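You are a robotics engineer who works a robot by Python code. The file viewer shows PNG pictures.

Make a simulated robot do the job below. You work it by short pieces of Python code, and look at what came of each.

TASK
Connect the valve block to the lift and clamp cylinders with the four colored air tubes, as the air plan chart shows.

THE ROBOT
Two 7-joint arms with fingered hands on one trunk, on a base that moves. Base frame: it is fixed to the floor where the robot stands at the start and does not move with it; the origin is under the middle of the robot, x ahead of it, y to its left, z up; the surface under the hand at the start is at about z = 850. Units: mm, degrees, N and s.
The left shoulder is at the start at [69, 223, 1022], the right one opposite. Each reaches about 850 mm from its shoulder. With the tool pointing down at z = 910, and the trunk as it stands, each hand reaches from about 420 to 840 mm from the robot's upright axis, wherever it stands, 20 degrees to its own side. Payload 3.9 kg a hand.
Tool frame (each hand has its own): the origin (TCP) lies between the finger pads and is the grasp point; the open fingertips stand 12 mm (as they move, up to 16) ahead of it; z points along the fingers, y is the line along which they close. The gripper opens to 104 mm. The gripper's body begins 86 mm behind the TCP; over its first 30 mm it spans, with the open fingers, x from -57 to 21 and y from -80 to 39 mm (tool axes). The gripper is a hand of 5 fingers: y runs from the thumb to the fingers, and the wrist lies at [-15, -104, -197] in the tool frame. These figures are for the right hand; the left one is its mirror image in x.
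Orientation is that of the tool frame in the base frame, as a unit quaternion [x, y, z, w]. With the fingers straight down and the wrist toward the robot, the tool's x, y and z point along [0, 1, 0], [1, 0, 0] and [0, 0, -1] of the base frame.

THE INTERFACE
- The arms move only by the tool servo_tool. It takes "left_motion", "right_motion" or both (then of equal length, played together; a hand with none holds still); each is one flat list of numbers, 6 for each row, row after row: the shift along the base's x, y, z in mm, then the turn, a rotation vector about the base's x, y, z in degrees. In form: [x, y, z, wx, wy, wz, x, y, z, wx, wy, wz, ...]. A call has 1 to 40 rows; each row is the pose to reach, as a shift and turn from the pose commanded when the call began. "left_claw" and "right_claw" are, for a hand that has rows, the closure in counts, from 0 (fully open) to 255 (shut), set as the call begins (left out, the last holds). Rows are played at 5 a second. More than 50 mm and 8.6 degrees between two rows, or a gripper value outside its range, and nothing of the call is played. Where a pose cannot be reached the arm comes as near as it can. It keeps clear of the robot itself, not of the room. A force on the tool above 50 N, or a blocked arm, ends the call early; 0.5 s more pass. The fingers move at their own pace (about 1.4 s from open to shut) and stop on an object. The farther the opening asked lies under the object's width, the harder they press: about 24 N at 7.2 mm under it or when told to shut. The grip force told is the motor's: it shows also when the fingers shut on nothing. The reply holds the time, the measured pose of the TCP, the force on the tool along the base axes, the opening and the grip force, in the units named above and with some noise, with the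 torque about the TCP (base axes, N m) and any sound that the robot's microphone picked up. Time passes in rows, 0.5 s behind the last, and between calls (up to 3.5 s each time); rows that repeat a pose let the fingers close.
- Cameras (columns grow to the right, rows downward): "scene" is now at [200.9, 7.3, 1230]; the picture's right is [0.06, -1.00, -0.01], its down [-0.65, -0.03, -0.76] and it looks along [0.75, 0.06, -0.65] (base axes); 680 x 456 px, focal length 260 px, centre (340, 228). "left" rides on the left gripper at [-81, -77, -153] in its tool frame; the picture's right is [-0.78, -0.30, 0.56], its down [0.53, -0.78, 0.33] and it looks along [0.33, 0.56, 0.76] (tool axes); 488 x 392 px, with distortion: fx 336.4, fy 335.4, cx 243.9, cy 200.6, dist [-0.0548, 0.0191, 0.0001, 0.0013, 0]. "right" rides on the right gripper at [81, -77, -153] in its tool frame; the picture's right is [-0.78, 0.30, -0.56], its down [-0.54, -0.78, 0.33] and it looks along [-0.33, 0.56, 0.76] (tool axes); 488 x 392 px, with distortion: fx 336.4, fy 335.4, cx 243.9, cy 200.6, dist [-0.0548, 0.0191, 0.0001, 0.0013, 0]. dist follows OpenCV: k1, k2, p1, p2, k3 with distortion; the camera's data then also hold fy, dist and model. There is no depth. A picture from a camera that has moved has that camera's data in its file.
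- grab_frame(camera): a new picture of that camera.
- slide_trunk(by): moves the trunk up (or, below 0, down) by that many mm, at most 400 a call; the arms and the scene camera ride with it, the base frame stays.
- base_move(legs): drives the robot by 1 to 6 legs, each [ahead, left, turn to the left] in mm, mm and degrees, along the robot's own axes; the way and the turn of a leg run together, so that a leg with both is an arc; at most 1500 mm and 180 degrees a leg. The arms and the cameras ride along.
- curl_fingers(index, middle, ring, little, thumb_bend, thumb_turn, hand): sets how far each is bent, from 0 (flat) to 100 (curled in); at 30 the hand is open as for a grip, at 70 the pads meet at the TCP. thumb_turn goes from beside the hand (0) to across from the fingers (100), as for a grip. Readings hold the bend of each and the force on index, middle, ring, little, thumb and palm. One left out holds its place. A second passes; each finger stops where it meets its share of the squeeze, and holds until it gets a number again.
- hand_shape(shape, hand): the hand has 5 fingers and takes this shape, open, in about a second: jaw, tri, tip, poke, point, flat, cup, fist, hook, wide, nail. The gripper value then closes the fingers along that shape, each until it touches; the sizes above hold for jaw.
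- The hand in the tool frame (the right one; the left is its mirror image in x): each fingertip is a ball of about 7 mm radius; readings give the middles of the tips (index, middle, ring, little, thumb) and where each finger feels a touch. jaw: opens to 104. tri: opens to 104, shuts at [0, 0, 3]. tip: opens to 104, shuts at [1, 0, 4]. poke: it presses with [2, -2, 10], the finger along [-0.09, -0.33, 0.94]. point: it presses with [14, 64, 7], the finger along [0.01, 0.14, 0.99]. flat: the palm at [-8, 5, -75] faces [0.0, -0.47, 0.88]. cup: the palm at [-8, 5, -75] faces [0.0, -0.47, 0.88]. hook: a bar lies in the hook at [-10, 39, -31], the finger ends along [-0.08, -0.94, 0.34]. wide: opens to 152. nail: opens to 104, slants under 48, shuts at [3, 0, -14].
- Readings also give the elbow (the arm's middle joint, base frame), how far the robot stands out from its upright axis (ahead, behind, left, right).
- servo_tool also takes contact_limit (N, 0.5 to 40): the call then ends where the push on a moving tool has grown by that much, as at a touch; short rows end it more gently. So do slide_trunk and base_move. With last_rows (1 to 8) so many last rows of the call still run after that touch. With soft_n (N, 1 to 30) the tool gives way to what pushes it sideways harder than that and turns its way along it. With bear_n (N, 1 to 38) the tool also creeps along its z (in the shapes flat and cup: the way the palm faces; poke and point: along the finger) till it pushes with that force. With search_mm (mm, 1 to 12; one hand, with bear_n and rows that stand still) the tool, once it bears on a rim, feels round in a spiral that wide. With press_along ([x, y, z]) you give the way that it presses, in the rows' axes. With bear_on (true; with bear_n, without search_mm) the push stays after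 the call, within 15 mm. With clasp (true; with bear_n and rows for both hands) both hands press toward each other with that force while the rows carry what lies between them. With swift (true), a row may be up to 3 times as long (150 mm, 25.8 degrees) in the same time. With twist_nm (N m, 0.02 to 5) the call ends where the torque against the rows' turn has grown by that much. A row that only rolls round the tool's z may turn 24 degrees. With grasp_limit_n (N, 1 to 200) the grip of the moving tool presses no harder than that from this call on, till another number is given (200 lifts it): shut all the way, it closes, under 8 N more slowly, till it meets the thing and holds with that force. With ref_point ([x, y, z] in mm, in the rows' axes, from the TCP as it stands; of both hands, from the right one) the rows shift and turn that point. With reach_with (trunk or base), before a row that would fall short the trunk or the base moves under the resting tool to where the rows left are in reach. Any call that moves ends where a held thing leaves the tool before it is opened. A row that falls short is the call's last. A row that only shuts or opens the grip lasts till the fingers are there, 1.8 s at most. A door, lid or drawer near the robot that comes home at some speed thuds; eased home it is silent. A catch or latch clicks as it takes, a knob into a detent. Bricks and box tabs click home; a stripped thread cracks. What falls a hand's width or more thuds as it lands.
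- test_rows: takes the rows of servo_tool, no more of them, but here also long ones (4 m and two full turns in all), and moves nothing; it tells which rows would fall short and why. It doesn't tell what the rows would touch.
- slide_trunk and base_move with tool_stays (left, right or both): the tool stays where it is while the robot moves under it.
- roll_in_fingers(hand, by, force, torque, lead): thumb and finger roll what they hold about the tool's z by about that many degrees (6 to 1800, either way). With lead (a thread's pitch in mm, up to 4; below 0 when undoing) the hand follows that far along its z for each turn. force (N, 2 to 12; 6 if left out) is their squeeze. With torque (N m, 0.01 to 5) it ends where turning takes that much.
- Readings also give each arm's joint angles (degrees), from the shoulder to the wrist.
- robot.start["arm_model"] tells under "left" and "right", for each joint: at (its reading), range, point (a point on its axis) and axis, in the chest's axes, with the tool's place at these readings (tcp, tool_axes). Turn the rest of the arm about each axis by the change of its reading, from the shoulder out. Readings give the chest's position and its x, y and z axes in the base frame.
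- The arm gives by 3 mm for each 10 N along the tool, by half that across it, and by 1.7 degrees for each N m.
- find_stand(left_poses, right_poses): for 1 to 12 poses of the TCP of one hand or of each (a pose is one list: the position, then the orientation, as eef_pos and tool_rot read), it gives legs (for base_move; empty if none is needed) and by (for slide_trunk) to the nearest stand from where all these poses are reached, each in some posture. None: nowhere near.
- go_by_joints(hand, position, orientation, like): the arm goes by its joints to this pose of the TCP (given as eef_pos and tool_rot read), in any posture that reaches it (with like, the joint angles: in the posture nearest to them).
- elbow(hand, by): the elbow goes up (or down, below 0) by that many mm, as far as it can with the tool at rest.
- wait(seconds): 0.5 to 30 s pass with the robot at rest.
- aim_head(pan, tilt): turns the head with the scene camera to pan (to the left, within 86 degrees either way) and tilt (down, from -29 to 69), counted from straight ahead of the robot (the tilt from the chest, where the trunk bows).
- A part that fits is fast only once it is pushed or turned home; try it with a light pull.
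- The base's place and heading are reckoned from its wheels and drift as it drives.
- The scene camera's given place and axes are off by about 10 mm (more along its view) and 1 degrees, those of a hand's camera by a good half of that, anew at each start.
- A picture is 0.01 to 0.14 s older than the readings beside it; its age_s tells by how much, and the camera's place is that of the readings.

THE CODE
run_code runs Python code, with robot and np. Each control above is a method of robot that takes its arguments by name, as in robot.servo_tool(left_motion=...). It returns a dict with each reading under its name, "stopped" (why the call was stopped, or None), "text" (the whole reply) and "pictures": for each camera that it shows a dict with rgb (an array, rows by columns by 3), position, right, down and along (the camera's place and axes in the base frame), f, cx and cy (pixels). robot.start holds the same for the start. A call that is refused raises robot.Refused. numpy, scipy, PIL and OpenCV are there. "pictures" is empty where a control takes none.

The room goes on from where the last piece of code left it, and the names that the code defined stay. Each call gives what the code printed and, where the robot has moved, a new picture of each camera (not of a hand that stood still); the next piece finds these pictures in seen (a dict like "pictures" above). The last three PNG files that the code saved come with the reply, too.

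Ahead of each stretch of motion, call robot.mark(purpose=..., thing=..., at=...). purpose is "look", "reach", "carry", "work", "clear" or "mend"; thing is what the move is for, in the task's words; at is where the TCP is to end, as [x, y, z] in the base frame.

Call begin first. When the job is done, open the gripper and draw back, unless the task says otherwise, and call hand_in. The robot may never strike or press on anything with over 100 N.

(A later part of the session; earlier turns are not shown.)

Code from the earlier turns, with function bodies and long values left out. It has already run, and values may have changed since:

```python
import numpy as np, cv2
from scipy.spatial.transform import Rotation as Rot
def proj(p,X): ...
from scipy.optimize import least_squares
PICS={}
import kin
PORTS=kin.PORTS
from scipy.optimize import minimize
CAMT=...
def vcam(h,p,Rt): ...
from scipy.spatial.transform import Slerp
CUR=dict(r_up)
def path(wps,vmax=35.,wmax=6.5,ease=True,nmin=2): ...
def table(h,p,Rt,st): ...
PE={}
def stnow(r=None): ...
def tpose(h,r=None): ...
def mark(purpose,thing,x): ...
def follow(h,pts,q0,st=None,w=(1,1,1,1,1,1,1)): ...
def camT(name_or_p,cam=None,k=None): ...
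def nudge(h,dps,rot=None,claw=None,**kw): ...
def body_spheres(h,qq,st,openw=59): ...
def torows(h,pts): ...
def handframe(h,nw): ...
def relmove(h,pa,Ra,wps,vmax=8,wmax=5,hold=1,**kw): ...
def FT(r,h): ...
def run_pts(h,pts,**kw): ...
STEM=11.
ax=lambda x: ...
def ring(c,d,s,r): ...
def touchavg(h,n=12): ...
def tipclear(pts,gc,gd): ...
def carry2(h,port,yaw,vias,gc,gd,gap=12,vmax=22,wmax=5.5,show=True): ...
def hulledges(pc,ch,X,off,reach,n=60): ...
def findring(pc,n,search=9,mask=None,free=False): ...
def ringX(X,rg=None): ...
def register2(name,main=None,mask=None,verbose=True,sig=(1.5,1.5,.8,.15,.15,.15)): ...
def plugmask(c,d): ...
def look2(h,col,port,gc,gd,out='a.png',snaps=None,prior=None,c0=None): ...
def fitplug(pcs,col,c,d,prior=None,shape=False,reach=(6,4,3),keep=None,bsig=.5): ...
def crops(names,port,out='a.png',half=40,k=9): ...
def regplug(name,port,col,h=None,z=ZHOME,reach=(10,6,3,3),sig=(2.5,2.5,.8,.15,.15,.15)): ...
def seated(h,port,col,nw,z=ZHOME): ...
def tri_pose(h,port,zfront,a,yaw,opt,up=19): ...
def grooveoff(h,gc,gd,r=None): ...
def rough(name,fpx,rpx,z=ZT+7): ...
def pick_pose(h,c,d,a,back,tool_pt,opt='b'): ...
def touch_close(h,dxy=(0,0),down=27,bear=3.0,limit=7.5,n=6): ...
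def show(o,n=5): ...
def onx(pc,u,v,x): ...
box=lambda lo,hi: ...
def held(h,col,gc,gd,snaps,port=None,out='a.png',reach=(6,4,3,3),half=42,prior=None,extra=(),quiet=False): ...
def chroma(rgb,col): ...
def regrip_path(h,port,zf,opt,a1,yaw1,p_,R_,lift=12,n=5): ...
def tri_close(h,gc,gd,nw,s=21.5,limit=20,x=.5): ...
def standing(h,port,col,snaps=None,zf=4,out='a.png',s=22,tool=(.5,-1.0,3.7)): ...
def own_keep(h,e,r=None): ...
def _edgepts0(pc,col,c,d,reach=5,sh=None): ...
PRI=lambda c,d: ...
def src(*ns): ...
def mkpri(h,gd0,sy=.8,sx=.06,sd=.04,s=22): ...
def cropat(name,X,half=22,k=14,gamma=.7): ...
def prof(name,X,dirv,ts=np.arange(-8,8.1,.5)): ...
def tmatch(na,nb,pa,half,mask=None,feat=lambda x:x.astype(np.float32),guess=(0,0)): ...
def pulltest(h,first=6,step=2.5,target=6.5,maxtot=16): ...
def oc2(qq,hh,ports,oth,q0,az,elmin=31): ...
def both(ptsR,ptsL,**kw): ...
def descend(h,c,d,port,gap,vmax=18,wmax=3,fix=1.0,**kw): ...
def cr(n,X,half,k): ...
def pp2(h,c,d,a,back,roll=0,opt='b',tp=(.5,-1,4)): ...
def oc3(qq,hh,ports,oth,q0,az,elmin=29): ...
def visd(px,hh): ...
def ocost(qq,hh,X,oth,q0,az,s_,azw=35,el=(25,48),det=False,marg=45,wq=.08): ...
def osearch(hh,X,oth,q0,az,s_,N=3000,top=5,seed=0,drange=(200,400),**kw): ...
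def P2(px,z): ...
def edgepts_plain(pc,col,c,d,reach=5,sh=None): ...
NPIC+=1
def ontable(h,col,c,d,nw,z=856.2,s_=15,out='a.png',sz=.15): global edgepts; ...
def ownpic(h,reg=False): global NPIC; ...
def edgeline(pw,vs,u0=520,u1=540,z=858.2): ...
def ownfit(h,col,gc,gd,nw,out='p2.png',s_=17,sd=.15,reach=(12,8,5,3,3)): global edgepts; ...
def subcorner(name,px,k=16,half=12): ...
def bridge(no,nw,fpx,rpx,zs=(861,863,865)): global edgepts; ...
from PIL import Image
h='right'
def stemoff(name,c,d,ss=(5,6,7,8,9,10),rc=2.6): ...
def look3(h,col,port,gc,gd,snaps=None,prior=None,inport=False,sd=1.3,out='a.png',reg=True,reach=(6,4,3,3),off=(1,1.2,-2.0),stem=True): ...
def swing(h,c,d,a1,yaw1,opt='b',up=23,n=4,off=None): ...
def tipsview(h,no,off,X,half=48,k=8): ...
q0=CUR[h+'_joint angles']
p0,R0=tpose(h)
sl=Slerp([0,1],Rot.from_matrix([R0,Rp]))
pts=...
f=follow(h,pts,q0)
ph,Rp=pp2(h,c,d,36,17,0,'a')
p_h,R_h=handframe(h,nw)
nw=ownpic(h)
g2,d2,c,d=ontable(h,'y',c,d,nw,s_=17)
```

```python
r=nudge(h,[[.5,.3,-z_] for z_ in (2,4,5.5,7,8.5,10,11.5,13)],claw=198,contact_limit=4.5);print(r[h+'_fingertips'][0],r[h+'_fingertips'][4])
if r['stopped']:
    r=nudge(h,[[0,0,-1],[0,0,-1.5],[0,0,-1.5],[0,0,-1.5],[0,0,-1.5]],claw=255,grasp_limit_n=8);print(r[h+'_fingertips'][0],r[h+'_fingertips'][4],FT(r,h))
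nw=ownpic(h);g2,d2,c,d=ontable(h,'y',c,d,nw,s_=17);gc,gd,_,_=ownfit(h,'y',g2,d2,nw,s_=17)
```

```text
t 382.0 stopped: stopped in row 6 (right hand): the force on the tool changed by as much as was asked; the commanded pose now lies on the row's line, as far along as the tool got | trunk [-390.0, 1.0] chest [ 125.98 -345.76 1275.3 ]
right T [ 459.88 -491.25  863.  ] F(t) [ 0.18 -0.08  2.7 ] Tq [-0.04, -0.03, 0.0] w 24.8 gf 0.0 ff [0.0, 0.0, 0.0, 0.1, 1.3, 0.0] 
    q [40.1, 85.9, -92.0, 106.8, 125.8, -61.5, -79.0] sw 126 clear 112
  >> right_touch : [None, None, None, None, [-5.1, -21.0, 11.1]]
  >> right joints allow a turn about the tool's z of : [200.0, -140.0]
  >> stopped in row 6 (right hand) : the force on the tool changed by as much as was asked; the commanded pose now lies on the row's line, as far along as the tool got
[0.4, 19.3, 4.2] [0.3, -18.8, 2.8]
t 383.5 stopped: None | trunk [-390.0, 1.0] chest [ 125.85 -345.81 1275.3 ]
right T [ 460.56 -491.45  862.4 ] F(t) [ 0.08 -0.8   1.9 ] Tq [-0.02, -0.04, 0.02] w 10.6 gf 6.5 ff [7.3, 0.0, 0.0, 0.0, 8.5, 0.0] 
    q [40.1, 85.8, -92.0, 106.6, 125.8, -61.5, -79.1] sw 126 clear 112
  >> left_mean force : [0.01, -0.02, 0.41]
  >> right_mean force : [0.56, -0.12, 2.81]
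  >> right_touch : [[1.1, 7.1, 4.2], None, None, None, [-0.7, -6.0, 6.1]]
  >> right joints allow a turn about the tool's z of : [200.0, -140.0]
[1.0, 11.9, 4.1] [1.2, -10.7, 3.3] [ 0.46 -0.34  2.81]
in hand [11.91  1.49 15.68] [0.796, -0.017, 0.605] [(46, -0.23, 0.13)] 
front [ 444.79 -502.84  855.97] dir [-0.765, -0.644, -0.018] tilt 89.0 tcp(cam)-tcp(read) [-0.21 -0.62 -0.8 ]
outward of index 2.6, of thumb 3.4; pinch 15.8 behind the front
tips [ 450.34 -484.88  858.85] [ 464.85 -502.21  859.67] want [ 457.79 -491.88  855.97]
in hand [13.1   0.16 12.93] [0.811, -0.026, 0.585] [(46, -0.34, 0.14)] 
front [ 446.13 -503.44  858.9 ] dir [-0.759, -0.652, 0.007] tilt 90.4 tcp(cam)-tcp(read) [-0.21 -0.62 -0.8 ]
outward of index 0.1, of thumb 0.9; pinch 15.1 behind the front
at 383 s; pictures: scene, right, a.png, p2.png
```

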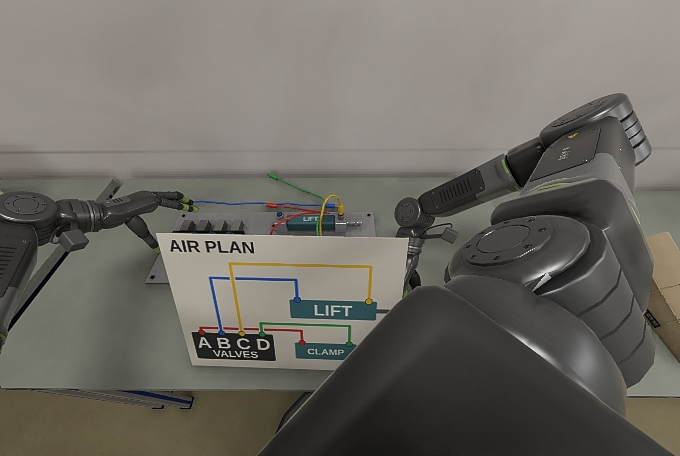

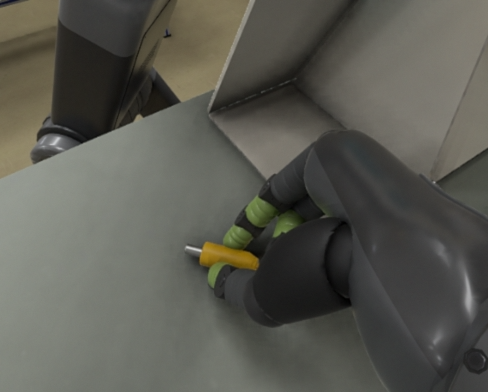

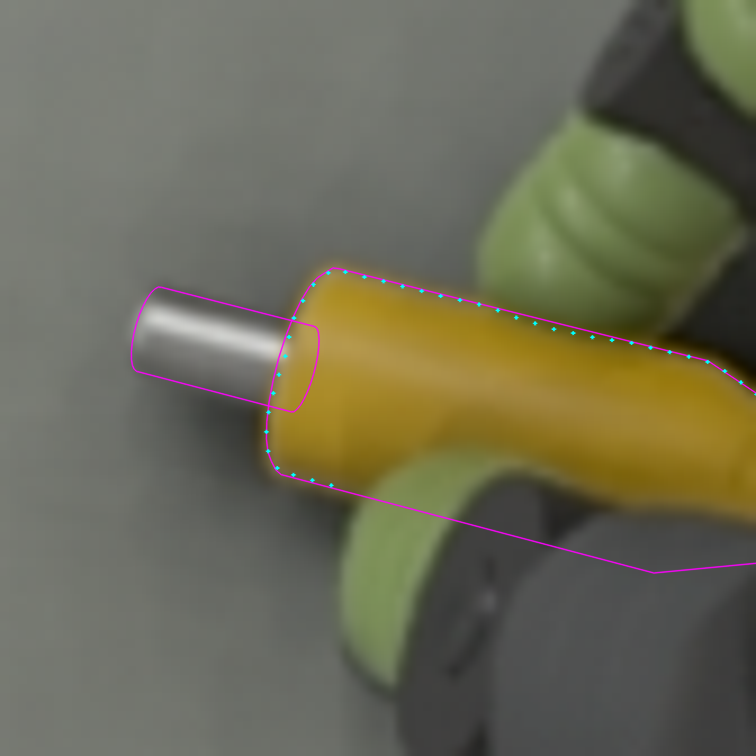

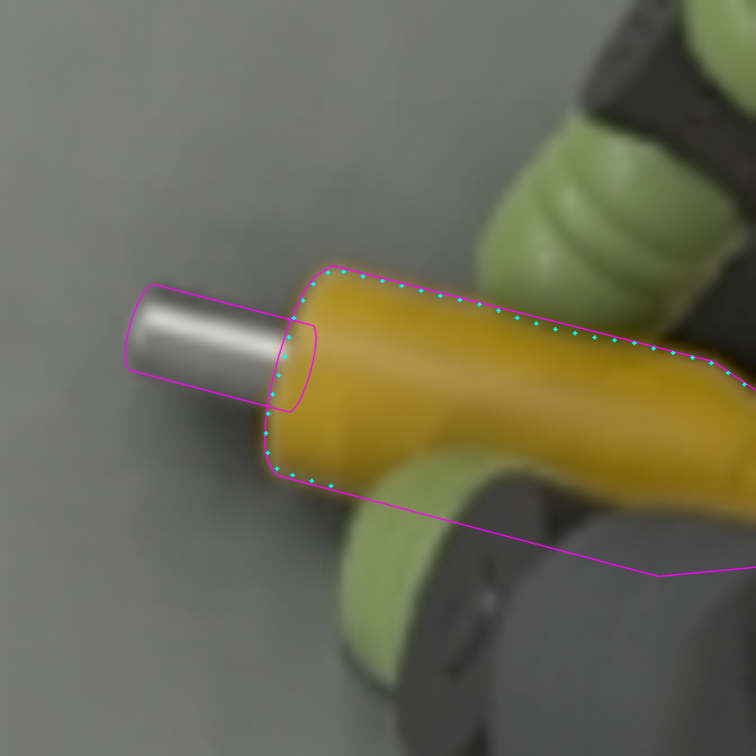

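```python
np.set_printoptions(precision=1,suppress=True,linewidth=170)
gc=(gc+g2)/2;gd=np.array([.805,-.02,.593]);gd/=np.linalg.norm(gd);st=stnow()
for yaw in (68,78):
  for dz in (18,-6):
    Ri=kin.insR(h,gd,yaw);pp=np.array(PORTS['C'])+[0,0,STEM+dz]-Ri@gc;t_=table(h,pp,Ri,st);print('yaw',yaw,pp,kin.handclear(h,pp,Ri),'cam',pp+Ri@CAMT[h][0])
    for i,sw in enumerate(kin.SW):
        if t_[0][i].max()>10 and i%2==0: print('   ',sw,t_[0][i].round(),t_[1][i,t_[0][i].argmax()])
vias=[(466,-487,885,.02),(520,-470,960,.25),(610,-390,1050,.55),(648,-200,1065,.8),(646,-20,1035,.97)]
pts,f,ph=carry2(h,'C',75,vias,gc,gd,gap=18,vmax=26,wmax=4.5)
print(robot.test_rows(right_motion=torows(h,pts))['text'][:400])
```

```text
yaw 68 [644.5  22.8 954.6] (np.float64(121.47887527389892), np.float64(54.6759663753074)) cam [ 649.4 -165.1  978.6]
    90.0 [36. 36.] [  67.    40.2  -87.5   74.   139.2  -29.5 -139.7]
    105.0 [-10.  60.] [  78.2   39.1 -106.9   74.   -12.8   25.2   22.1]
    120.0 [-23.  60.] [  88.    35.3 -125.1   74.    18.7   25.7    0.3]
    135.0 [17. 17.] [  95.5   29.3 -141.4   74.  -134.7  -30.7  163.4]
yaw 68 [644.5  22.8 930.6] (np.float64(118.7699017147309), np.float64(37.612860398191806)) cam [ 649.4 -165.1  954.6]
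    90.0 [27. 27.] [  64.6   38.6  -87.3   70.9  142.2  -29.5 -144.8]
    105.0 [-18.  51.] [  75.1   37.6 -106.3   70.9  -10.    25.9   17.5]
    120.0 [-15.  60.] [  84.5   34.1 -124.3   70.9   20.3   26.7   -2.9]
    135.0 [20. 20.] [  91.7   28.4 -140.5   70.9 -134.1  -31.6  161.6]
yaw 78 [645.2  22.8 954.6] (np.float64(129.6257614968367), np.float64(39.12422135648323)) cam [ 682.7 -161.4  978.6]
    90.0 [34. 34.] [  68.1   36.8  -87.2   64.   146.   -44.2 -151.4]
    105.0 [-8. 57.] [  77.5   36.  -105.7   64.   -13.2   40.9   17.5]
    120.0 [-21.  60.] [  86.    32.8 -123.4   64.     8.9   40.6    4.9]
    135.0 [-4. 22.] [  92.6   27.7 -139.6   64.    30.1   43.4   -6.7]
yaw 78 [645.2  22.8 930.6] (np.float64(126.82025936351528), np.float64(16.665704845652158)) cam [ 682.7 -161.4  954.6]
    90.0 [25. 25.] [  65.8   35.1  -86.9   60.5  147.5  -44.7 -155.1]
    105.0 [-12.  48.] [  74.6   34.3 -105.1   60.5  -12.    41.7   14.3]
    120.0 [-19.  60.] [  82.5   31.4 -122.5   60.5    9.6   41.6    2.5]
    135.0 [ 1. 25.] [  88.8   26.7 -138.7   60.5   30.4   44.2   -8.3]
yaw 75 rows 33 rot 95 min clear [-56.7  45.2  25.6] tip 15.0 end [  42.5   25.4  -32.8   67.3   94.3  -63.2 -131.7   42.5  -56.7  126.9   42.7] [645.   22.8 954.6]
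[[  42.7   87.1  -92.6  108.2  125.7  -62.5  -78.3  125.   109.6   56.8   25.6   11.1]
 [ -54.9   79.    19.3  113.2  117.1  -74.   -74.7  108.   103.3   46.6   62.7   46.3]
 [ -56.4   71.9   32.   115.4  114.7  -81.8  -77.6   96.9  110.7   45.5   94.3   72.6]
 [ -54.4   68.5   39.3  115.9  115.4  -86.6  -81.9   89.4  125.    45.6  125.7   97.7]
 [ -50.4   68.8   43.7  114.7  118.3  -89.2  -85.8   83.9  145.3   46.7  149.1  126.4]
 [ -45.9   72.    44.9  112.2  122.   -88.5  -90.4   81.4  156.6   58.5  171.5  145.7]
 [ -42.4   75.9   43.   109.9  125.4  -84.3  -96.7   81.9  154.    69.4  184.1  143.6]
 [ -40.3   83.5   36.8  107.9  130.8  -74.3 -104.4   88.4  153.1   81.5  174.5  135.1]
 [   8.    77.2   -5.3  105.7  124.1  -75.4 -101.8   78.4  132.5   90.6  169.7  120. ]
 [  22.3   67.2  -13.6  103.3  116.   -77.6  -99.9   67.4  102.6   96.6  170.4  121. ]
 [  30.    59.7  -18.6  100.9  110.3  -76.5 -101.2   60.9   75.1   98.3  175.5  128.3]
 [  35.8   52.5  -23.1   97.6  105.   -75.1 -102.4   55.9   47.4   97.6  168.6  121.5]
 [  40.1   45.5  -26.8   92.9  100.4  -73.  -105.3   51.9   20.8   97.9  157.7  126.1]
 [  43.1   38.7  -29.7   86.9   96.8  -70.4 -110.3   48.4   -7.3  100.5  151.7  108.3]
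 [  44.4   32.3  -31.7   79.5   94.6  -67.1 -118.2   45.4  -32.   106.1  118.9   85. ]
 [  43.2   27.6  -32.6   71.7   94.   -64.4 -126.7   43.5  -49.8  118.8   68.6   40.2]
 [  42.5   25.4  -32.8   67.3   94.3  -63.2 -131.7   42.5  -56.7  126.9   42.7   15. ]]
every row is in reach
right fingertips at the last pose, as now bent (base frame): [[560.0, 291.0, 951.0], [581.0, 254.0, 991.0], [585.0, 258.0, 1009.0], [586.0, 260.0, 1022.0], [583.0, 293.0, 951.0]]
at 383 s; pictures: scene
```

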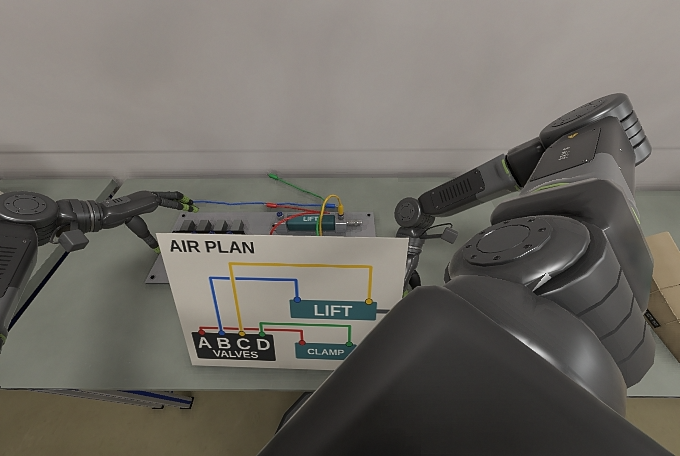

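```python
def ikq(h,p,Rt,sw,qref,st=None):
    Q=kin.ik(h,p,Rt,st or stnow(),[sw])[0].reshape(-1,7);return Q[np.linalg.norm(Q-qref,axis=1).argmin()]
def chk2(h,qa,qb,gc,gd,n=13):
    st=stnow();out=[]
    for t in np.linspace(0,1,n):
        S_,E_,W_,p_,R_=kin.fk(h,np.array(qa)*(1-t)+np.array(qb)*t,st);hc=kin.handclear(h,p_,R_);dd=R_@gd;cam=p_+R_@CAMT[h][0]
        out.append([t*100,*p_,*cam,np.degrees(np.arctan2(dd[1],dd[0])),np.degrees(np.arcsin(dd[2])),kin.armclear(S_,E_[None],W_)[0],*hc])
    return np.array(out)
p0,R0=tpose(h);Ri=kin.insR(h,gd,72);sl=Slerp([0,1],Rot.from_matrix([R0,Ri]))
pB=np.array(PORTS['C'])+[0,-6,STEM+70]-Ri@gc;qB=ikq(h,pB,Ri,113,[80,36,-115,68,0,30,10]);print(pB,qB)
q0=np.array(CUR[h+'_joint angles'])
for pA,fr in (([480,-480,930.],.05),([540,-460,1020.],.2)):
    qA=ikq(h,np.array(pA),sl(fr).as_matrix(),124,q0);print(qA);print(chk2(h,qA,qB,gc,gd))
```

```text
[ 644.8   16.8 1006.6] [  90.6   39.8 -118.    77.    -2.2   29.9   18.4]
[178.4  84.2 138.  114.1 130.7 -64.5 -79.5]
[[    0.    480.   -480.    930.    540.9  -533.5  1101.3  -138.5    -4.6   104.7    40.5    79.2]
 [    8.3   413.3  -657.1   886.6   482.8  -625.4  1060.   -144.9    16.1   122.8   138.1    16.8]
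 [   16.7   336.7  -843.    947.5   413.8  -733.9  1081.8  -153.7    33.4   130.4   245.9    51.7]
 [   25.    277.6  -987.   1107.2   352.8  -826.9  1175.2  -166.6    47.7   168.9   351.    179.9]
 [   33.3   257.  -1049.3  1331.2   319.1  -870.4  1325.4   171.9    58.2   170.5   436.8   358.8]
 [   41.7   283.3 -1011.3  1568.7   325.3  -841.1  1496.6   138.3    61.3   170.6   488.9   525.5]
 [   50.    350.9  -876.5  1767.7   371.9  -735.4  1642.9   108.     53.4   168.8   457.2   674.8]
 [   58.3   444.4  -667.3  1885.5   447.6  -571.6  1722.     91.9    37.6   164.9   396.5   769.3]
 [   66.7   543.2  -420.   1894.2   532.9  -385.2  1708.3    84.7    17.6   159.1   322.7   745.1]
 [   75.    625.3  -180.7  1784.3   606.9  -220.1  1599.9    81.9    -5.4   148.    254.    651.7]
 [   83.3   672.7    -0.7  1569.1   654.   -116.9  1420.6    81.7   -31.1   134.7   205.1   481.1]
 [   91.7   676.9    73.6  1288.7   669.9  -100.4  1213.9    83.3   -59.4   115.2   176.3   275.9]
 [  100.    644.8    16.8  1006.7   662.8  -170.3  1030.7  -157.5   -89.7    94.4   106.6    95.3]]
[-171.4   71.3  139.6  114.5  144.2  -69.1  -93.1]
[[   0.   540.  -460.  1020.   582.8 -543.4 1184.7 -135.5  -17.9  156.5   37.8  162.9]
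 [   8.3  605.3 -511.7  997.5  585.4 -577.3 1174.2 -145.3  -24.4  178.9  103.4  159.7]
 [  16.7  652.7 -566.1  972.9  584.  -609.6 1144.1 -156.7  -32.4  180.6  168.2  134.9]
 [  25.   679.4 -605.2  934.6  579.6 -628.7 1093.9 -169.5  -40.   180.6  185.8   97.8]
 [  33.3  691.8 -609.4  880.8  574.3 -621.9 1028.9  176.9  -45.5  177.9  186.8   47.3]
 [  41.7  699.4 -565.3  823.5  570.6 -580.6  961.6  163.8  -48.4  128.5  178.1   -5.9]
 [  50.   706.7 -472.6  782.5  568.6 -505.9  908.   153.   -49.1   71.1  151.8  -36.3]
 [  58.3  710.1 -345.1  775.8  566.1 -410.1  880.3  145.8  -48.7   38.4   72.2  -32. ]
 [  66.7  700.7 -207.4  808.5  560.8 -312.6  880.8  142.2  -48.7   13.2   51.4  -33.6]
 [  75.   672.9  -87.2  868.2  555.8 -232.4  901.4  142.1  -51.1    2.1  104.8  -13.8]
 [  83.3  635.5   -5.9  930.1  562.5 -180.8  931.5  144.3  -58.    12.9   84.1    0.8]
 [  91.7  615.3   28.2  974.5  596.1 -160.3  969.9  146.9  -70.9   41.6  100.7   27.6]
 [ 100.   644.8   16.8 1006.7  662.8 -170.3 1030.7 -157.5  -89.7   94.4  106.6   95.3]]
at 383 s; pictures: none, as the robot has not moved
```

```python
def iknear(h,p,Rt,qref,sws=np.arange(60,140,.5),st=None):
    Q=kin.ik(h,p,Rt,st or stnow(),sws)[0];dd=np.linalg.norm(Q-qref,axis=-1);i,j=np.unravel_index(dd.argmin(),dd.shape);return Q[i,j],sws[i]
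for pA,fr in (([480,-480,930.],.05),([560,-450,1020.],.2),([600,-420,1050.],.35)):
    qA,sw=iknear(h,np.array(pA),sl(fr).as_matrix(),q0+[10,0,0,0,0,0,0]);print(qA,sw);print(chk2(h,qA,qB,gc,gd,9))
```

```text
[-39.3  65.9  18.2 114.1 109.  -91.6 -63.8] 88.0
[[   0.   480.  -480.   930.   540.9 -533.5 1101.3 -138.5   -4.6  100.3   40.5   79.2]
 [  12.5  523.6 -418.1  865.9  533.6 -477.1 1045.7 -151.2  -13.9   93.5   24.7   14.4]
 [  25.   573.5 -343.7  823.5  534.7 -409.5  996.9 -160.9  -26.1   84.5   59.7  -13. ]
 [  37.5  623.3 -256.9  811.7  541.8 -337.5  962.5 -169.4  -39.9   69.5   36.1  -21. ]
 [  50.   662.  -162.7  834.3  552.  -268.4  946.7 -179.8  -53.2   52.8   77.3   -6.5]
 [  62.5  677.7  -72.8  884.7  563.9 -210.2  948.5  164.8  -63.4   30.5  108.5   10.6]
 [  75.   666.6   -3.6  943.4  580.5 -171.2  963.1  148.   -69.6   30.7   95.1   20.9]
 [  87.5  644.5   29.2  986.7  610.6 -157.2  988.   138.2  -76.7   55.7  112.5   46.7]
 [ 100.   644.8   16.8 1006.7  662.8 -170.3 1030.7 -157.5  -89.7   94.4  106.6   95.3]]
[ -19.6   63.1   26.5  110.1  113.3 -108.3  -63.8] 67.0
[[   0.   560.  -450.  1020.   602.8 -533.4 1184.7 -135.5  -17.9  134.6   55.2  155.9]
 [  12.5  601.8 -373.5  962.3  597.8 -458.5 1131.5 -151.2  -22.6  113.8   83.1   82.1]
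 [  25.   648.  -294.3  920.5  597.4 -377.2 1083.2 -163.7  -31.6   90.4   84.6   42.7]
 [  37.5  692.2 -211.8  904.7  598.9 -298.5 1045.  -174.4  -43.8   63.1  102.3   23.3]
 [  50.   723.8 -126.7  919.8  600.5 -229.2 1020.7  172.7  -56.6   40.5  115.7   29. ]
 [  62.5  729.4  -45.7  958.8  601.5 -175.7 1009.9  153.2  -65.9   30.1  120.2   61.5]
 [  75.   703.7   16.8 1000.2  605.  -144.7 1007.9  133.2  -70.6   38.1  110.7   66.1]
 [  87.5  662.9   42.4 1018.6  621.5 -142.4 1012.   124.   -76.5   61.9  111.9   72.8]
 [ 100.   644.8   16.8 1006.7  662.8 -170.3 1030.7 -157.5  -89.7   94.4  106.6   95.3]]
[ -11.    65.    25.2  107.1  114.8 -106.2  -72.6] 63.0
[[   0.   600.  -420.  1050.   628.  -532.2 1200.2 -132.9  -31.3  127.2   70.4  184.5]
 [  12.5  644.6 -349.   996.4  623.8 -457.  1150.6 -149.2  -33.5  107.8  111.6  111. ]
 [  25.   690.  -276.1  957.   623.8 -375.5 1104.  -162.3  -40.3   85.6  106.4   71.8]
 [  37.5  730.5 -199.8  941.6  625.  -296.7 1065.6 -174.3  -50.9   61.6  116.5   51.3]
 [  50.   756.  -119.9  954.4  625.2 -227.4 1039.5  170.1  -62.3   42.8  127.8   61.4]
 [  62.5  754.   -42.4  987.8  622.8 -173.8 1025.8  145.4  -69.7   35.3  132.6   86.3]
 [  75.   720.2   18.5 1020.9  620.8 -142.8 1019.9  123.3  -72.    43.4  126.7   80.3]
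 [  87.5  671.3   43.5 1029.2  629.8 -141.  1018.8  116.1  -76.6   64.9  115.3   81.7]
 [ 100.   644.8   16.8 1006.7  662.8 -170.3 1030.7 -157.5  -89.7   94.4  106.6   95.3]]
at 383 s; pictures: none, as the robot has not moved
```

```python
def dik(h,p,Rt,q0,st=None,w=.02):
    st=st or stnow();q0=np.array(q0,float)
    def res(q):
        _,_,_,p_,R_=kin.fk(h,q,st);return np.r_[p_-p,3*np.degrees(Rot.from_matrix(R_@Rt.T).as_rotvec()),w*(q-q0)]
    return least_squares(res,q0).x
def legcost(h,qa,qb,n=9,zmin=1035,det=False):
    c_=0
    for t in np.linspace(0,1,n):
        S_,E_,W_,p_,R_=kin.fk(h,qa*(1-t)+qb*t,st);hc=kin.handclear(h,p_,R_);cam=p_+R_@CAMT[h][0];ac=kin.armclear(S_,E_[None],W_)[0]
        for X_,dz in ((p_,0),(cam,10)):
            over=min(X_[0]-520,X_[1]+400,-130-X_[1]);c_+=max(0,min(zmin+dz-X_[2],over+30))**2
        c_+=max(0,55-ac)**2+max(0,55-hc[0])**2+max(0,60-hc[1])**2+max(0,np.linalg.norm(p_-[712,-318,960])-385)**2+max(0,p_[2]-1130)**2/4
    return c_
pA=np.array([590,-420,1050.]);RA=sl(.2).as_matrix();qA=q0.copy()
for p_,R_ in path([(p0,R0),(pA,RA)],30,5): qA=dik(h,p_,R_,qA)
print(qA,kin.swivel(h,*kin.fk(h,qA,st)[:3],st));print(chk2(h,qA,qB,gc,gd,9))
def f1(x): return legcost(h,qA,x)+legcost(h,x,qB)+.02*(np.linalg.norm(x-qA)**2+np.linalg.norm(x-qB)**2)
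o=minimize(f1,(qA+qB)/2+[10,5,0,0,0,0,0],method='BFGS',options=dict(maxiter=60));qM=o.x;print(o.fun,qM);print(chk2(h,qA,qM,gc,gd,6));print(chk2(h,qM,qB,gc,gd,6))
```

```text
[ 60.9  91.1 -70.4 104.  132.3 -88.2 -74.9] 96.64740233085948
[[   0.   590.  -420.  1050.   632.8 -503.4 1214.7 -135.5  -17.9  152.7   69.5  174.7]
 [  12.5  653.4 -378.9  992.5  634.8 -450.5 1166.9 -142.9  -25.9  143.1  125.9   96.3]
 [  25.   720.5 -330.9  957.9  644.9 -397.1 1118.5 -147.7  -39.   129.9  126.9   55.6]
 [  37.5  779.8 -270.8  950.1  660.7 -344.1 1077.9 -150.2  -54.8  115.6  121.8   74.2]
 [  50.   816.5 -197.3  966.3  675.7 -291.9 1050.6 -154.1  -70.7  103.7   98.    91.4]
 [  62.5  817.8 -116.8  995.4  682.7 -243.1 1036.3  178.9  -82.8   94.9  108.8  112.6]
 [  75.   779.7  -43.2 1020.8  678.7 -203.1 1030.6  108.5  -83.1   89.2  143.7   99.3]
 [  87.5  713.5    5.8 1026.7  668.5 -178.2 1028.5  100.1  -82.7   89.   151.9   92.8]
 [ 100.   644.8   16.8 1006.7  662.8 -170.3 1030.7 -157.5  -89.7   94.4  106.6   95.3]]
714.1423039385686 [ 85.   75.  -80.6  94.2  83.4 -41.7 -25.7]
[[   0.   590.  -420.  1050.   632.8 -503.4 1214.7 -135.5  -17.9  152.7   69.5  174.7]
 [  20.   639.5 -385.2 1035.6  634.9 -467.2 1206.4 -143.5  -24.8  145.1  121.6  143.4]
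 [  40.   692.7 -347.7 1035.3  642.8 -428.3 1199.3 -152.3  -34.   138.5  140.6  134.9]
 [  60.   746.2 -307.8 1050.8  656.1 -388.  1196.9 -163.   -44.4  133.   135.   157.9]
 [  80.   795.5 -266.6 1082.8  672.9 -347.7 1202.3 -178.   -54.3  128.8   98.8  203.8]
 [ 100.   836.1 -225.1 1130.4  689.9 -308.8 1217.1  159.3  -61.1  126.3   65.7  251.9]]
[[   0.   836.1 -225.1 1130.4  689.9 -308.8 1217.1  159.3  -61.1  126.3   65.7  251.9]
 [  20.   859.9 -163.1 1124.3  702.8 -257.5 1172.4  140.   -69.3  119.4   54.6  235.4]
 [  40.   848.   -93.6 1120.8  702.7 -214.7 1132.6  116.6  -72.9  108.9   77.5  198. ]
 [  60.   798.7  -28.2 1105.7  690.8 -183.6 1095.4  103.3  -74.4  101.1  126.8  155.5]
 [  80.   722.9   14.3 1067.8  673.9 -168.5 1060.1  102.6  -79.2   96.3  154.8  120.8]
 [ 100.   644.8   16.8 1006.7  662.8 -170.3 1030.7 -157.5  -89.7   94.4  106.6   95.3]]
at 383 s; pictures: none, as the robot has not moved
```

```python
RM=kin.insR(h,gd,32);pM=np.array([655,-45,1060.]);slM=Slerp([0,1],Rot.from_matrix([R0,RM]))
wps=[(p0,R0)]+[(np.array(v[:3],float),slM(v[3]).as_matrix()) for v in [(468,-486,890,.01),(525,-465,970,.08),(605,-400,1050,.22),(650,-240,1072,.55)]]+[(pM,RM)]
pts=path(wps,26,4.5);print(len(pts));qq=q0.copy();sws=np.arange(30,150,2.5)
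for i,(p_,R_) in enumerate(pts):
    qq=dik(h,p_,R_,qq);Q,S_,E_,W_=kin.ik(h,p_,R_,st,sws);cl=kin.armclear(S_,E_,W_)
    if i%2==0 or i==len(pts)-1: print(i,p_,qq,'sw %.0f'%kin.swivel(h,*kin.fk(h,qq,st)[:3],st),'needs sw>',sws[cl>20].min(),np.round(kin.handclear(h,p_,R_)))
for sw in (75,90,105,120):
    qM=ikq(h,pM,RM,sw,[70,50,-100,100,20,-40,0]);print(sw,qM);print(chk2(h,qM,qB,gc,gd,5))
```

```text
28
0 [ 463.  -489.4  873.4] [ 41.2  87.  -91.  108.  125.6 -62.8 -77.7] sw 125 needs sw> 30.0 [57. 25.]
2 [ 481.4 -480.4  915.7] [ 45.   91.7 -87.2 111.9 126.2 -67.  -74.8] sw 120 needs sw> 30.0 [51. 63.]
4 [ 512.2 -470.4  955.1] [ 49.2  94.6 -82.4 112.  127.7 -72.8 -73.2] sw 114 needs sw> 30.0 [ 56. 101.]
6 [ 544.  -454.6  991.8] [ 53.5  95.5 -77.3 110.9 128.8 -77.5 -71.2] sw 108 needs sw> 30.0 [ 62. 127.]
8 [ 575.7 -432.5 1025.1] [ 57.6  94.  -72.4 108.4 129.  -81.5 -68.6] sw 101 needs sw> 30.0 [ 72. 149.]
10 [ 605.1 -399.8 1050.1] [ 61.5  90.2 -68.3 105.4 127.4 -83.2 -65.6] sw 94 needs sw> 30.0 [ 86. 166.]
12 [ 623.7 -358.9 1060.3] [ 63.7  87.4 -66.1 106.5 123.4 -77.9 -64. ] sw 91 needs sw> 30.0 [ 97. 169.]
14 [ 638.6 -310.6 1067.5] [ 65.6  83.  -64.7 107.5 117.7 -72.  -61.1] sw 87 needs sw> 30.0 [107. 173.]
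16 [ 648.2 -260.7 1071.5] [ 66.8  78.4 -64.3 109.  110.1 -65.3 -57.4] sw 85 needs sw> 32.5 [111. 181.]
18 [ 651.1 -214.9 1072. ] [ 67.   74.4 -64.8 111.8 100.1 -57.7 -52.5] sw 83 needs sw> 37.5 [ 97. 182.]
20 [ 652.8 -170.9 1071.5] [ 66.7  70.  -65.9 113.9  87.4 -51.  -46.2] sw 82 needs sw> 42.5 [ 74. 180.]
22 [ 654.  -128.  1069.9] [ 65.3  64.8 -66.8 114.8  71.8 -46.  -38.4] sw 81 needs sw> 47.5 [ 52. 181.]
24 [ 654.7  -86.3 1066.4] [ 62.1  58.9 -66.6 114.3  54.1 -43.  -30.5] sw 79 needs sw> 55.0 [ 37. 175.]
26 [ 655.   -52.  1061.3] [ 58.1  53.1 -65.3 112.5  38.6 -41.6 -25.3] sw 76 needs sw> 62.5 [ 37. 155.]
27 [ 655.  -45. 1060.] [ 57.2  51.9 -65.  112.   35.4 -41.3 -24.4] sw 75 needs sw> 62.5 [ 39. 148.]
75 [ 56.9  51.8 -64.6 112.   35.5 -41.4 -24.7]
[[   0.   655.   -45.  1060.   548.6 -199.9 1084.  -116.1  -89.7   48.3   39.2  147.5]
 [  25.   655.2    6.4 1062.2  564.6 -160.  1060.2   87.8  -81.2   50.7   64.9  118.8]
 [  50.   645.6   38.5 1055.9  585.4 -140.4 1040.    91.   -77.2   60.1   75.8   98.2]
 [  75.   636.8   44.2 1036.1  616.6 -144.  1027.1   96.   -79.8   75.2   84.2   86.5]
 [ 100.   644.8   16.8 1006.7  662.8 -170.3 1030.7 -157.5  -89.7   94.4  106.6   95.3]]
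90 [ 76.4  54.5 -89.4 112.   29.2 -34.5  -7. ]
[[   0.   655.   -45.  1060.   548.6 -199.9 1084.   -66.8  -89.7   62.7   39.2  147.5]
 [  25.   658.2   -3.9 1058.5  573.  -173.1 1063.8   88.8  -83.7   74.3   70.5  121.7]
 [  50.   653.6   22.1 1049.7  598.7 -159.2 1046.3   91.8  -81.2   83.1   85.4  104. ]
 [  75.   646.4   29.9 1031.7  627.9 -158.6 1033.8   95.8  -83.2   87.6   93.7   95.1]
 [ 100.   644.8   16.8 1006.7  662.8 -170.3 1030.7 -157.5  -89.7   94.4  106.6   95.3]]
105 [  96.    52.  -114.2  112.    17.8  -29.2   15.5]
[[   0.   655.   -45.  1060.   548.6 -199.9 1084.   -26.8  -89.7   62.7   39.2  147.5]
 [  25.   657.   -11.7 1053.5  577.2 -182.8 1069.1   87.7  -87.2   81.    71.5  127.5]
 [  50.   654.8   10.2 1042.6  605.8 -172.5 1054.7   89.1  -86.3  102.8   88.7  112.6]
 [  75.   650.1   19.8 1026.7  634.3 -168.5 1041.5   90.8  -87.2   98.7   98.   104.2]
 [ 100.   644.8   16.8 1006.7  662.8 -170.3 1030.7 -157.5  -89.7   94.4  106.6   95.3]]
120 [ 110.9   45.2 -134.6  112.     1.6  -27.    42.5]
[[   0.   655.   -45.  1060.   548.6 -199.9 1084.    -9.9  -89.7   62.7   39.2  147.5]
 [  25.   653.4  -17.4 1044.9  576.2 -188.2 1072.9  -83.5  -88.5   82.    68.8  131.8]
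 [  50.   650.9    2.4 1031.1  605.  -179.1 1060.7  -77.   -88.   104.7   87.6  118.9]
 [  75.   647.9   13.9 1018.5  634.2 -172.9 1046.9  -70.8  -88.5  105.8   97.8  109.4]
 [ 100.   644.8   16.8 1006.7  662.8 -170.3 1030.7 -157.5  -89.7   94.4  106.6   95.3]]
at 383 s; pictures: none, as the robot has not moved
```

```python
Ri=kin.insR(h,gd,72);pI=np.array(PORTS['C'])+[0,0,STEM-5]-Ri@gc;qI=ikq(h,pI,Ri,110,qB)
Rs=kin.insR(h,kin.plugdir(h,'a',64),62);qS=ikq(h,np.array(PORTS['C'])+[0,0,32],Rs,105,qB);print(qI,qS)
bs=[body_spheres(h,q_,st,openw=25) for q_ in (qI,qS,qB,[65,50,-78,103,26,-24,-14])];oth=(np.concatenate([b[0] for b in bs]),np.concatenate([b[1] for b in bs]))
qL=np.array(CUR['left_joint angles']);X=np.array([np.array(PORTS['C'])+[0,0,dz] for dz in (0,55)])
res=osearch('left',X,oth,qL,160,st,N=2500,top=4,drange=(190,300),azw=20,el=(20,38),marg=45,wq=.2)
```

```text
[  78.2   35.8 -111.9   67.2   -2.3   31.8   11.1] [  82.3   27.3 -106.7   57.3  -39.9   45.1   69. ]
 q [62.7, 1.1, -46.3, 37.0, 84.5, -37.1, -92.7] tcp [668.1 153.5 993. ] cam [ 494.    93.6 1037.9] 
    px [[459, 56], [363, 27]] dist 211 el 38 az 156 clear 35 45 112 cost 79
 q [65.4, 5.9, -62.0, 41.6, 94.4, -29.8, -86.0] tcp [663.1 154.4 993.3] cam [ 491.    88.9 1037.8] 
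    px [[460, 56], [363, 28]] dist 211 el 38 az 158 clear 35 45 106 cost 80
 q [65.6, 12.8, -71.0, 54.6, 79.1, -22.1, -60.8] tcp [643.9 156.2 994. ] cam [ 477.6   75.  1034.8] 
    px [[448, 52], [353, 27]] dist 216 el 36 az 164 clear 35 45 90 cost 84
 q [55.5, 6.4, -44.0, 54.6, 68.1, -33.7, -80.0] tcp [ 650.5  153.8 1007.8] cam [ 477.1   82.4 1034.9] 
    px [[459, 43], [360, 27]] dist 218 el 36 az 162 clear 49 45 97 cost 84
 q [67.1, 2.3, -54.5, 33.4, 99.8, -66.4, -62.6] tcp [590.7  57.3 976.2] cam [ 461.8   71.9 1114.4] 
    px [[268, 247], [235, 207]] dist 280 el 48 az 166 clear 27 -9 76 cost 3263
at 383 s; pictures: none, as the robot has not moved
```

```python
X2=np.array([np.array(PORTS['C'])+o_ for o_ in ([0,0,0],[0,0,55],[0,-22,30],[0,-25,-10])])
o=minimize(lambda x:ocost(x,'left',X2,oth,qL,162,st,azw=12,el=(20,36),marg=50,wq=.25),[55.5,6.4,-44,54.6,68.1,-33.7,-80],method='BFGS',options=dict(maxiter=100));qLt=o.x;ocost(qLt,'left',X2,oth,qL,162,st,det=True)
_,_,_,pL,RL=kin.fk('left',qLt,st);p0L,R0L=tpose('left')
ptsL=path([(p0L,R0L),((p0L+pL)/2+[0,10,15],Slerp([0,1],Rot.from_matrix([R0L,RL]))(.45).as_matrix()),(pL,RL)],12,3.5);fL=follow('left',ptsL,qL);print(len(ptsL));print(fL[::2])
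pc=vcam('left',pL,RL);print({n:proj(pc,np.array(PORTS[n]))[0].round().tolist() for n in 'ABCD'})
```

```text
q [63.7, 3.2, -48.5, 37.3, 91.7, -41.5, -95.4] tcp [655.7 149.7 994.8] cam [ 479.2  103.4 1045.7] 
    px [[436, 82], [353, 53], [401, 27], [459, 44]] dist 229 el 37 az 155 clear 35 50 113 cost 80
15
[[ 68.8   1.6 -53.8  31.7 100.3 -66.3 -64.6  50.8 126.1  64.4 110.8]
 [ 69.8   1.7 -53.5  31.1  99.5 -64.2 -68.4  50.8 132.4  71.6 118. ]
 [ 70.4   2.1 -53.3  31.   98.5 -61.  -72.9  50.8 137.7  78.2 123.9]
 [ 70.    2.7 -53.2  32.1  97.6 -57.  -77.2  50.8 139.3  81.9 125.7]
 [ 69.    3.3 -53.3  33.8  96.7 -52.5 -81.5  50.8 138.2  84.2 124.6]
 [ 67.5   3.7 -52.5  35.3  95.4 -48.  -86.4  49.8 135.1  86.8 120.1]
 [ 65.6   3.9 -51.8  36.7  94.7 -43.2 -92.1  48.8 129.5  89.6 112.8]
 [ 64.3   3.8 -51.1  37.2  94.3 -40.7 -95.5  47.9 125.2  91.2 107.5]]
{'A': [401.0, 244.0], 'B': [419.0, 163.0], 'C': [436.0, 82.0], 'D': [454.0, -1.0]}
at 383 s; pictures: none, as the robot has not moved
```

```python
np.set_printoptions(precision=2,suppress=True,linewidth=170)
pM=np.array([655,-130,1075.]);RM2=slM(.85).as_matrix()
wps=[(p0,R0)]+[(np.array(v[:3],float),slM(v[3]).as_matrix()) for v in [(466,-487,888,.01),(525,-465,970,.1),(605,-400,1050,.26),(650,-250,1073,.58)]]+[(pM,RM2)]
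mark('carry','yellow tube plug to valve port C',np.array(PORTS['C'])+[0,-4,42])
pts=path(wps[:2]+[(np.array([480,-481,912.]),slM(.03).as_matrix())],12,4)
r=run_pts(h,pts,right_claw=255,grasp_limit_n=12)
nw=ownpic(h);gc,gd,_,_=ownfit(h,'y',gc,gd,nw,s_=16)
```

```text
t 385.4 stopped: None | trunk [-390.0, 1.0] chest [ 125.85 -345.81 1275.3 ]
right T [ 478.49 -479.88  910.6 ] F(t) [ 0.26 -0.88 -0.6 ] Tq [0.01, -0.02, -0.03] w 8.2 gf 5.4 ff [4.6, 0.1, 0.1, 0.1, 4.4, 0.0] 
    q [43.7, 91.4, -87.1, 112.1, 125.9, -65.9, -74.9] sw 120 clear 104
  >> right_touch : [[-0.2, 7.4, 5.0], None, None, None, [0.7, -5.7, 5.4]]
  >> right joints allow a turn about the tool's z of : [90.0, -140.0]
[1.0, 11.9, 4.1] [1.2, -10.7, 3.3]
in hand [14.98 -2.08  9.1 ] [0.95, -0.168, 0.264] [(45, -0.49, 0.11)] 
front [ 466.35 -491.8   909.61] dir [-0.626, -0.717, 0.306] tilt 107.8 tcp(cam)-tcp(read) [ 0.18  0.69 -1.7 ]
outward of index 1.2, of thumb 2.0; pinch 15.1 behind the front
at 385 s; pictures: scene, right, p2.png
```

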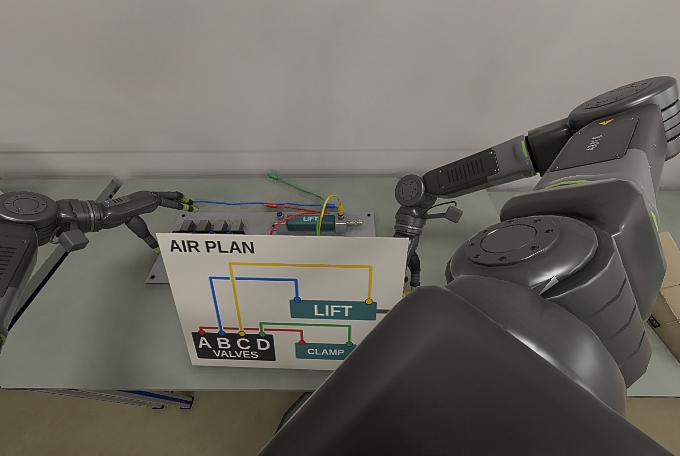

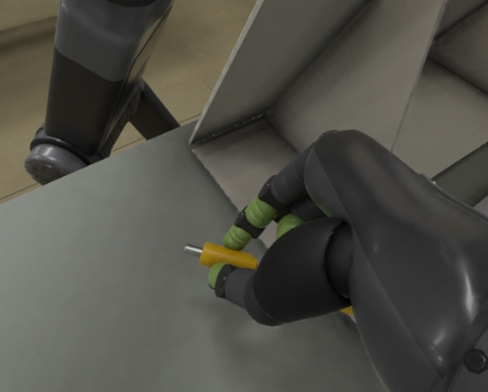

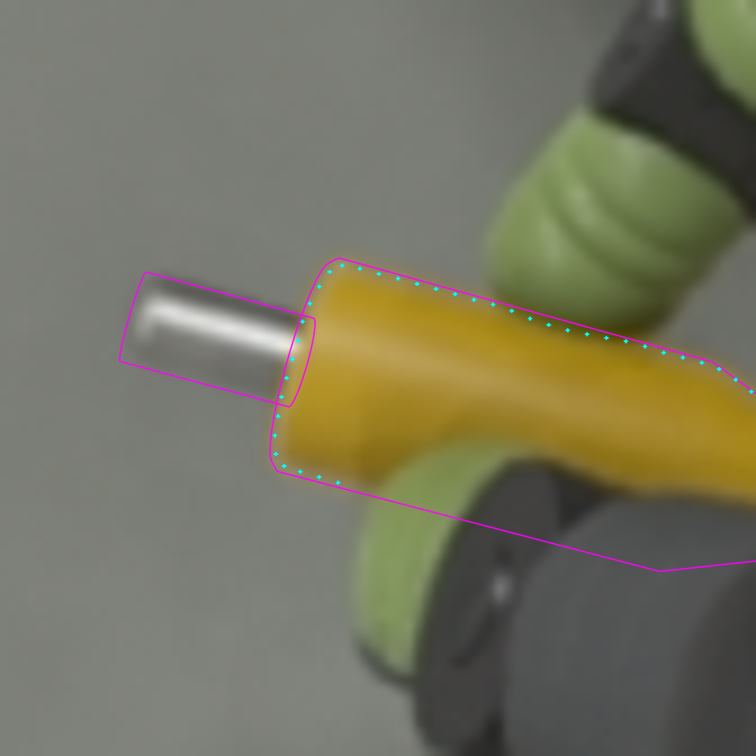

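```python
r_=robot.grab_frame(camera='right');print([k for k in r_.keys()])
S_=[robot.grab_frame(camera='right') for i in range(6)]
for r_ in S_: print(r_.get('time_s'),r_.get('right_touch'),r_.get('right_fingertips'),r_.get('right_gripper_force'),r_.get('right_gripper_width'))
```

```text
['stopped', 'text', 'taken', 'pictures']
None None None None None
None None None None None
None None None None None
None None None None None
None None None None None
None None None None None
at 385 s; pictures: none, as the robot has not moved
```

```python
a_,b_=f'w{NPIC-1}',f'w{NPIC}'
def crop(n,x0,y0,w,hh,k=12):
    im=PICS[n][2]['rgb'][y0:y0+hh,x0:x0+w];return np.array(Image.fromarray((255*(im/255.)**.75).astype(np.uint8)).resize((w*k,hh*k),Image.LANCZOS))
Image.fromarray(np.vstack([crop(a_,175,215,110,85,8),crop(b_,175,215,110,85,8)])).save('a.png')
for nm,pa,hf in (('index',(240,236),(10,7)),('thumb',(222,280),(10,10)),('plug front',(206,253),(7,10)),('plug rear top',(250,256),(8,5)),('palm',(330,140),(15,12))): print(nm,tmatch(a_,b_,pa,hf))
print(CUR['text'])
```

```text
index [0.02 0.93]
thumb [ 0.83 -0.97]
plug front [0.49 0.78]
plug rear top [-1.5   0.64]
palm [-0.79  3.17]
time_s: 385.4
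left_eef_pos: [515.8, 303.2, 990.2]
left_tool_rot: [0.75, 0.642, 0.037, 0.157]
left_ft_force: [0.7, 0.0, 0.4]
left_ft_torque: [-0.02, 0.0, 0.0]
left_gripper_width: 103.5
left_gripper_force: 0.1
left_shape: jaw
left_bend: [30.0, 30.0, 30.0, 30.0, 30.0, 97.0]
left_finger forces: [0.1, 0.0, 0.1, 0.0, 0.0, 0.0]
left_fingertips: [[-6.2, 58.3, 4.0], [10.9, 58.9, 4.1], [27.7, 60.6, -0.2], [43.3, 56.5, -19.0], [0.4, -58.7, 1.4]]
left_joint angles: [67.9, 2.1, -54.0, 33.8, 100.1, -66.5, -62.6]
left_elbow: [164.8, 141.1, 1166.3]
right_eef_pos: [628.1, -237.1, 910.6]
right_tool_rot: [-0.5, 0.817, -0.154, -0.245]
right_ft_force: [0.6, -0.7, -0.6]
right_ft_torque: [0.01, -0.02, -0.03]
right_gripper_width: 8.2
right_gripper_force: 5.4
right_shape: tip
right_bend: [65.0, 100.0, 100.0, 100.0, 68.0, 100.0]
right_finger forces: [4.6, 0.1, 0.1, 0.1, 4.4, 0.0]
right_fingertips: [[1.0, 11.9, 4.1], [-7.7, -2.3, -58.3], [-24.6, -4.8, -64.3], [-37.2, -5.8, -69.3], [1.2, -10.7, 3.3]]
right_touch: [[-0.2, 7.4, 5.0], -, -, -, [0.7, -5.7, 5.4]]
right_joint angles: [43.7, 91.4, -87.1, 112.1, 125.9, -65.9, -74.9]
right_elbow: [782.4, -403.7, 1267.9]
right joints allow a turn about the tool's z of: [90.0, -140.0]
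trunk travel left (down, up): [-390.0, 1.0]
robot x, y, heading: [257.9, -233.9, 69.8]
stands out: [663.0, 301.0, 296.0, 615.0]
chest position: [251.5, -259.5, 1275.3]
chest axes: [[0.3457, 0.9384, -0.0011], [-0.9384, 0.3457, 0.0021], [0.0023, 0.0004, 1.0]]
head pan, tilt: [-45.0, 52.0]
at 385 s; pictures: a.png
```

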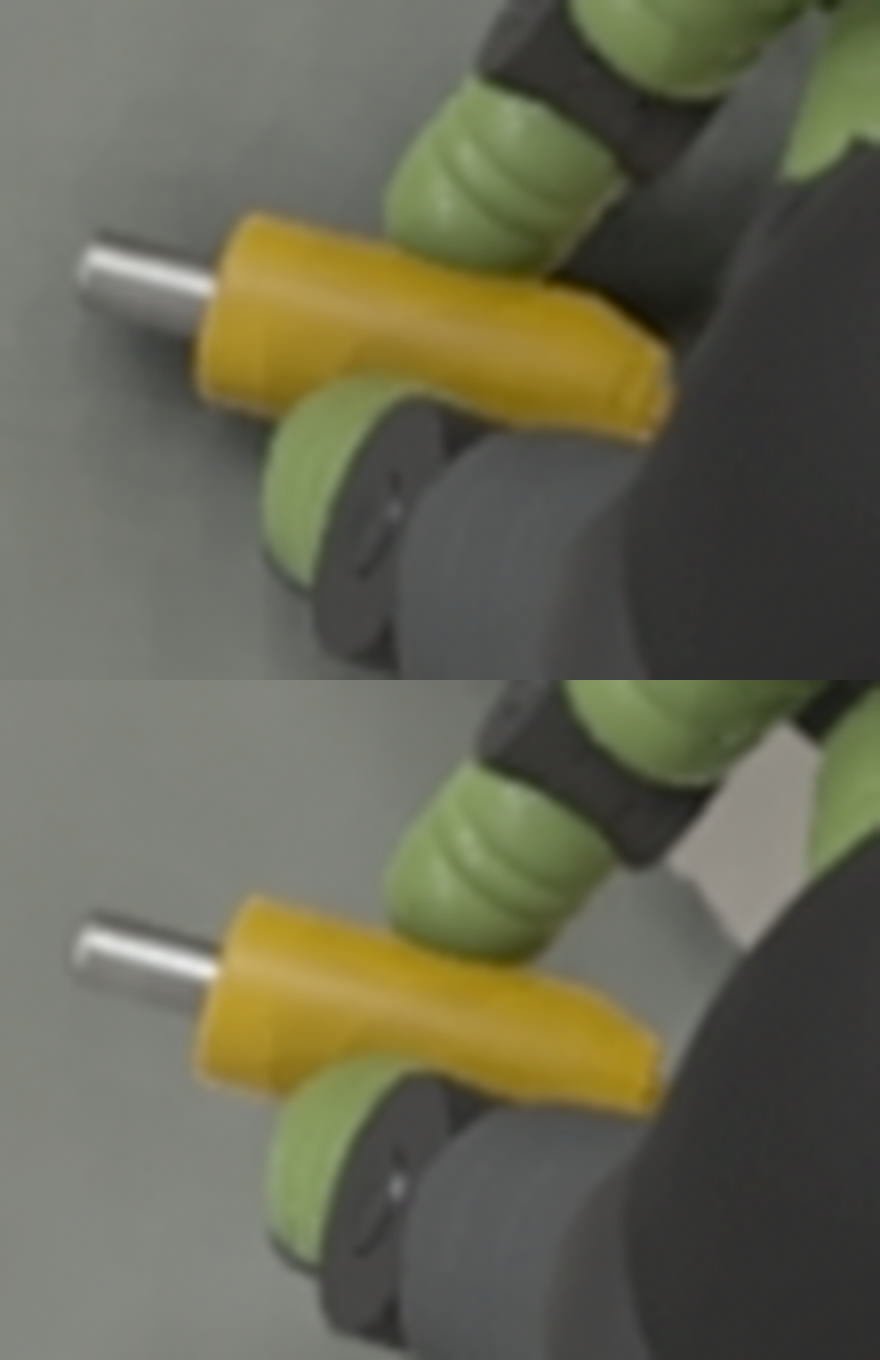

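```python
Xc=np.array([528.3,-416,858.2]);L=[]
for n,(cam,k,p) in PICS.items():
    if cam=='scene': continue
    pc=camT(n);v=Xc-pc['position']
    if v@pc['along']<60: continue
    px=proj(pc,Xc)[0]
    if visd(px[None],cam)[0]>12 and np.linalg.norm(v)<480 and kin.dchart(pc['position']+np.linspace(0,1,30)[:,None]*v).min()>2: L.append((round(np.linalg.norm(v)),n,k,px.round().tolist(),n in PE))
L.sort();print(L[:30])
ims=[cropat(x[1],Xc,half=26,k=6) for x in L[:10]]
while len(ims)<10: ims.append(ims[0]*0)
Image.fromarray(np.vstack([np.hstack(ims[:5]),np.hstack(ims[5:10])])).save('a.png')
```

```text
[(267, 'w64', 1, [27.0, 79.0], True), (267, 'w66', 1, [21.0, 78.0], False), (271, 'w65', 1, [21.0, 82.0], False), (341, 'w37', 1, [266.0, 53.0], True)]
at 385 s; pictures: a.png
```

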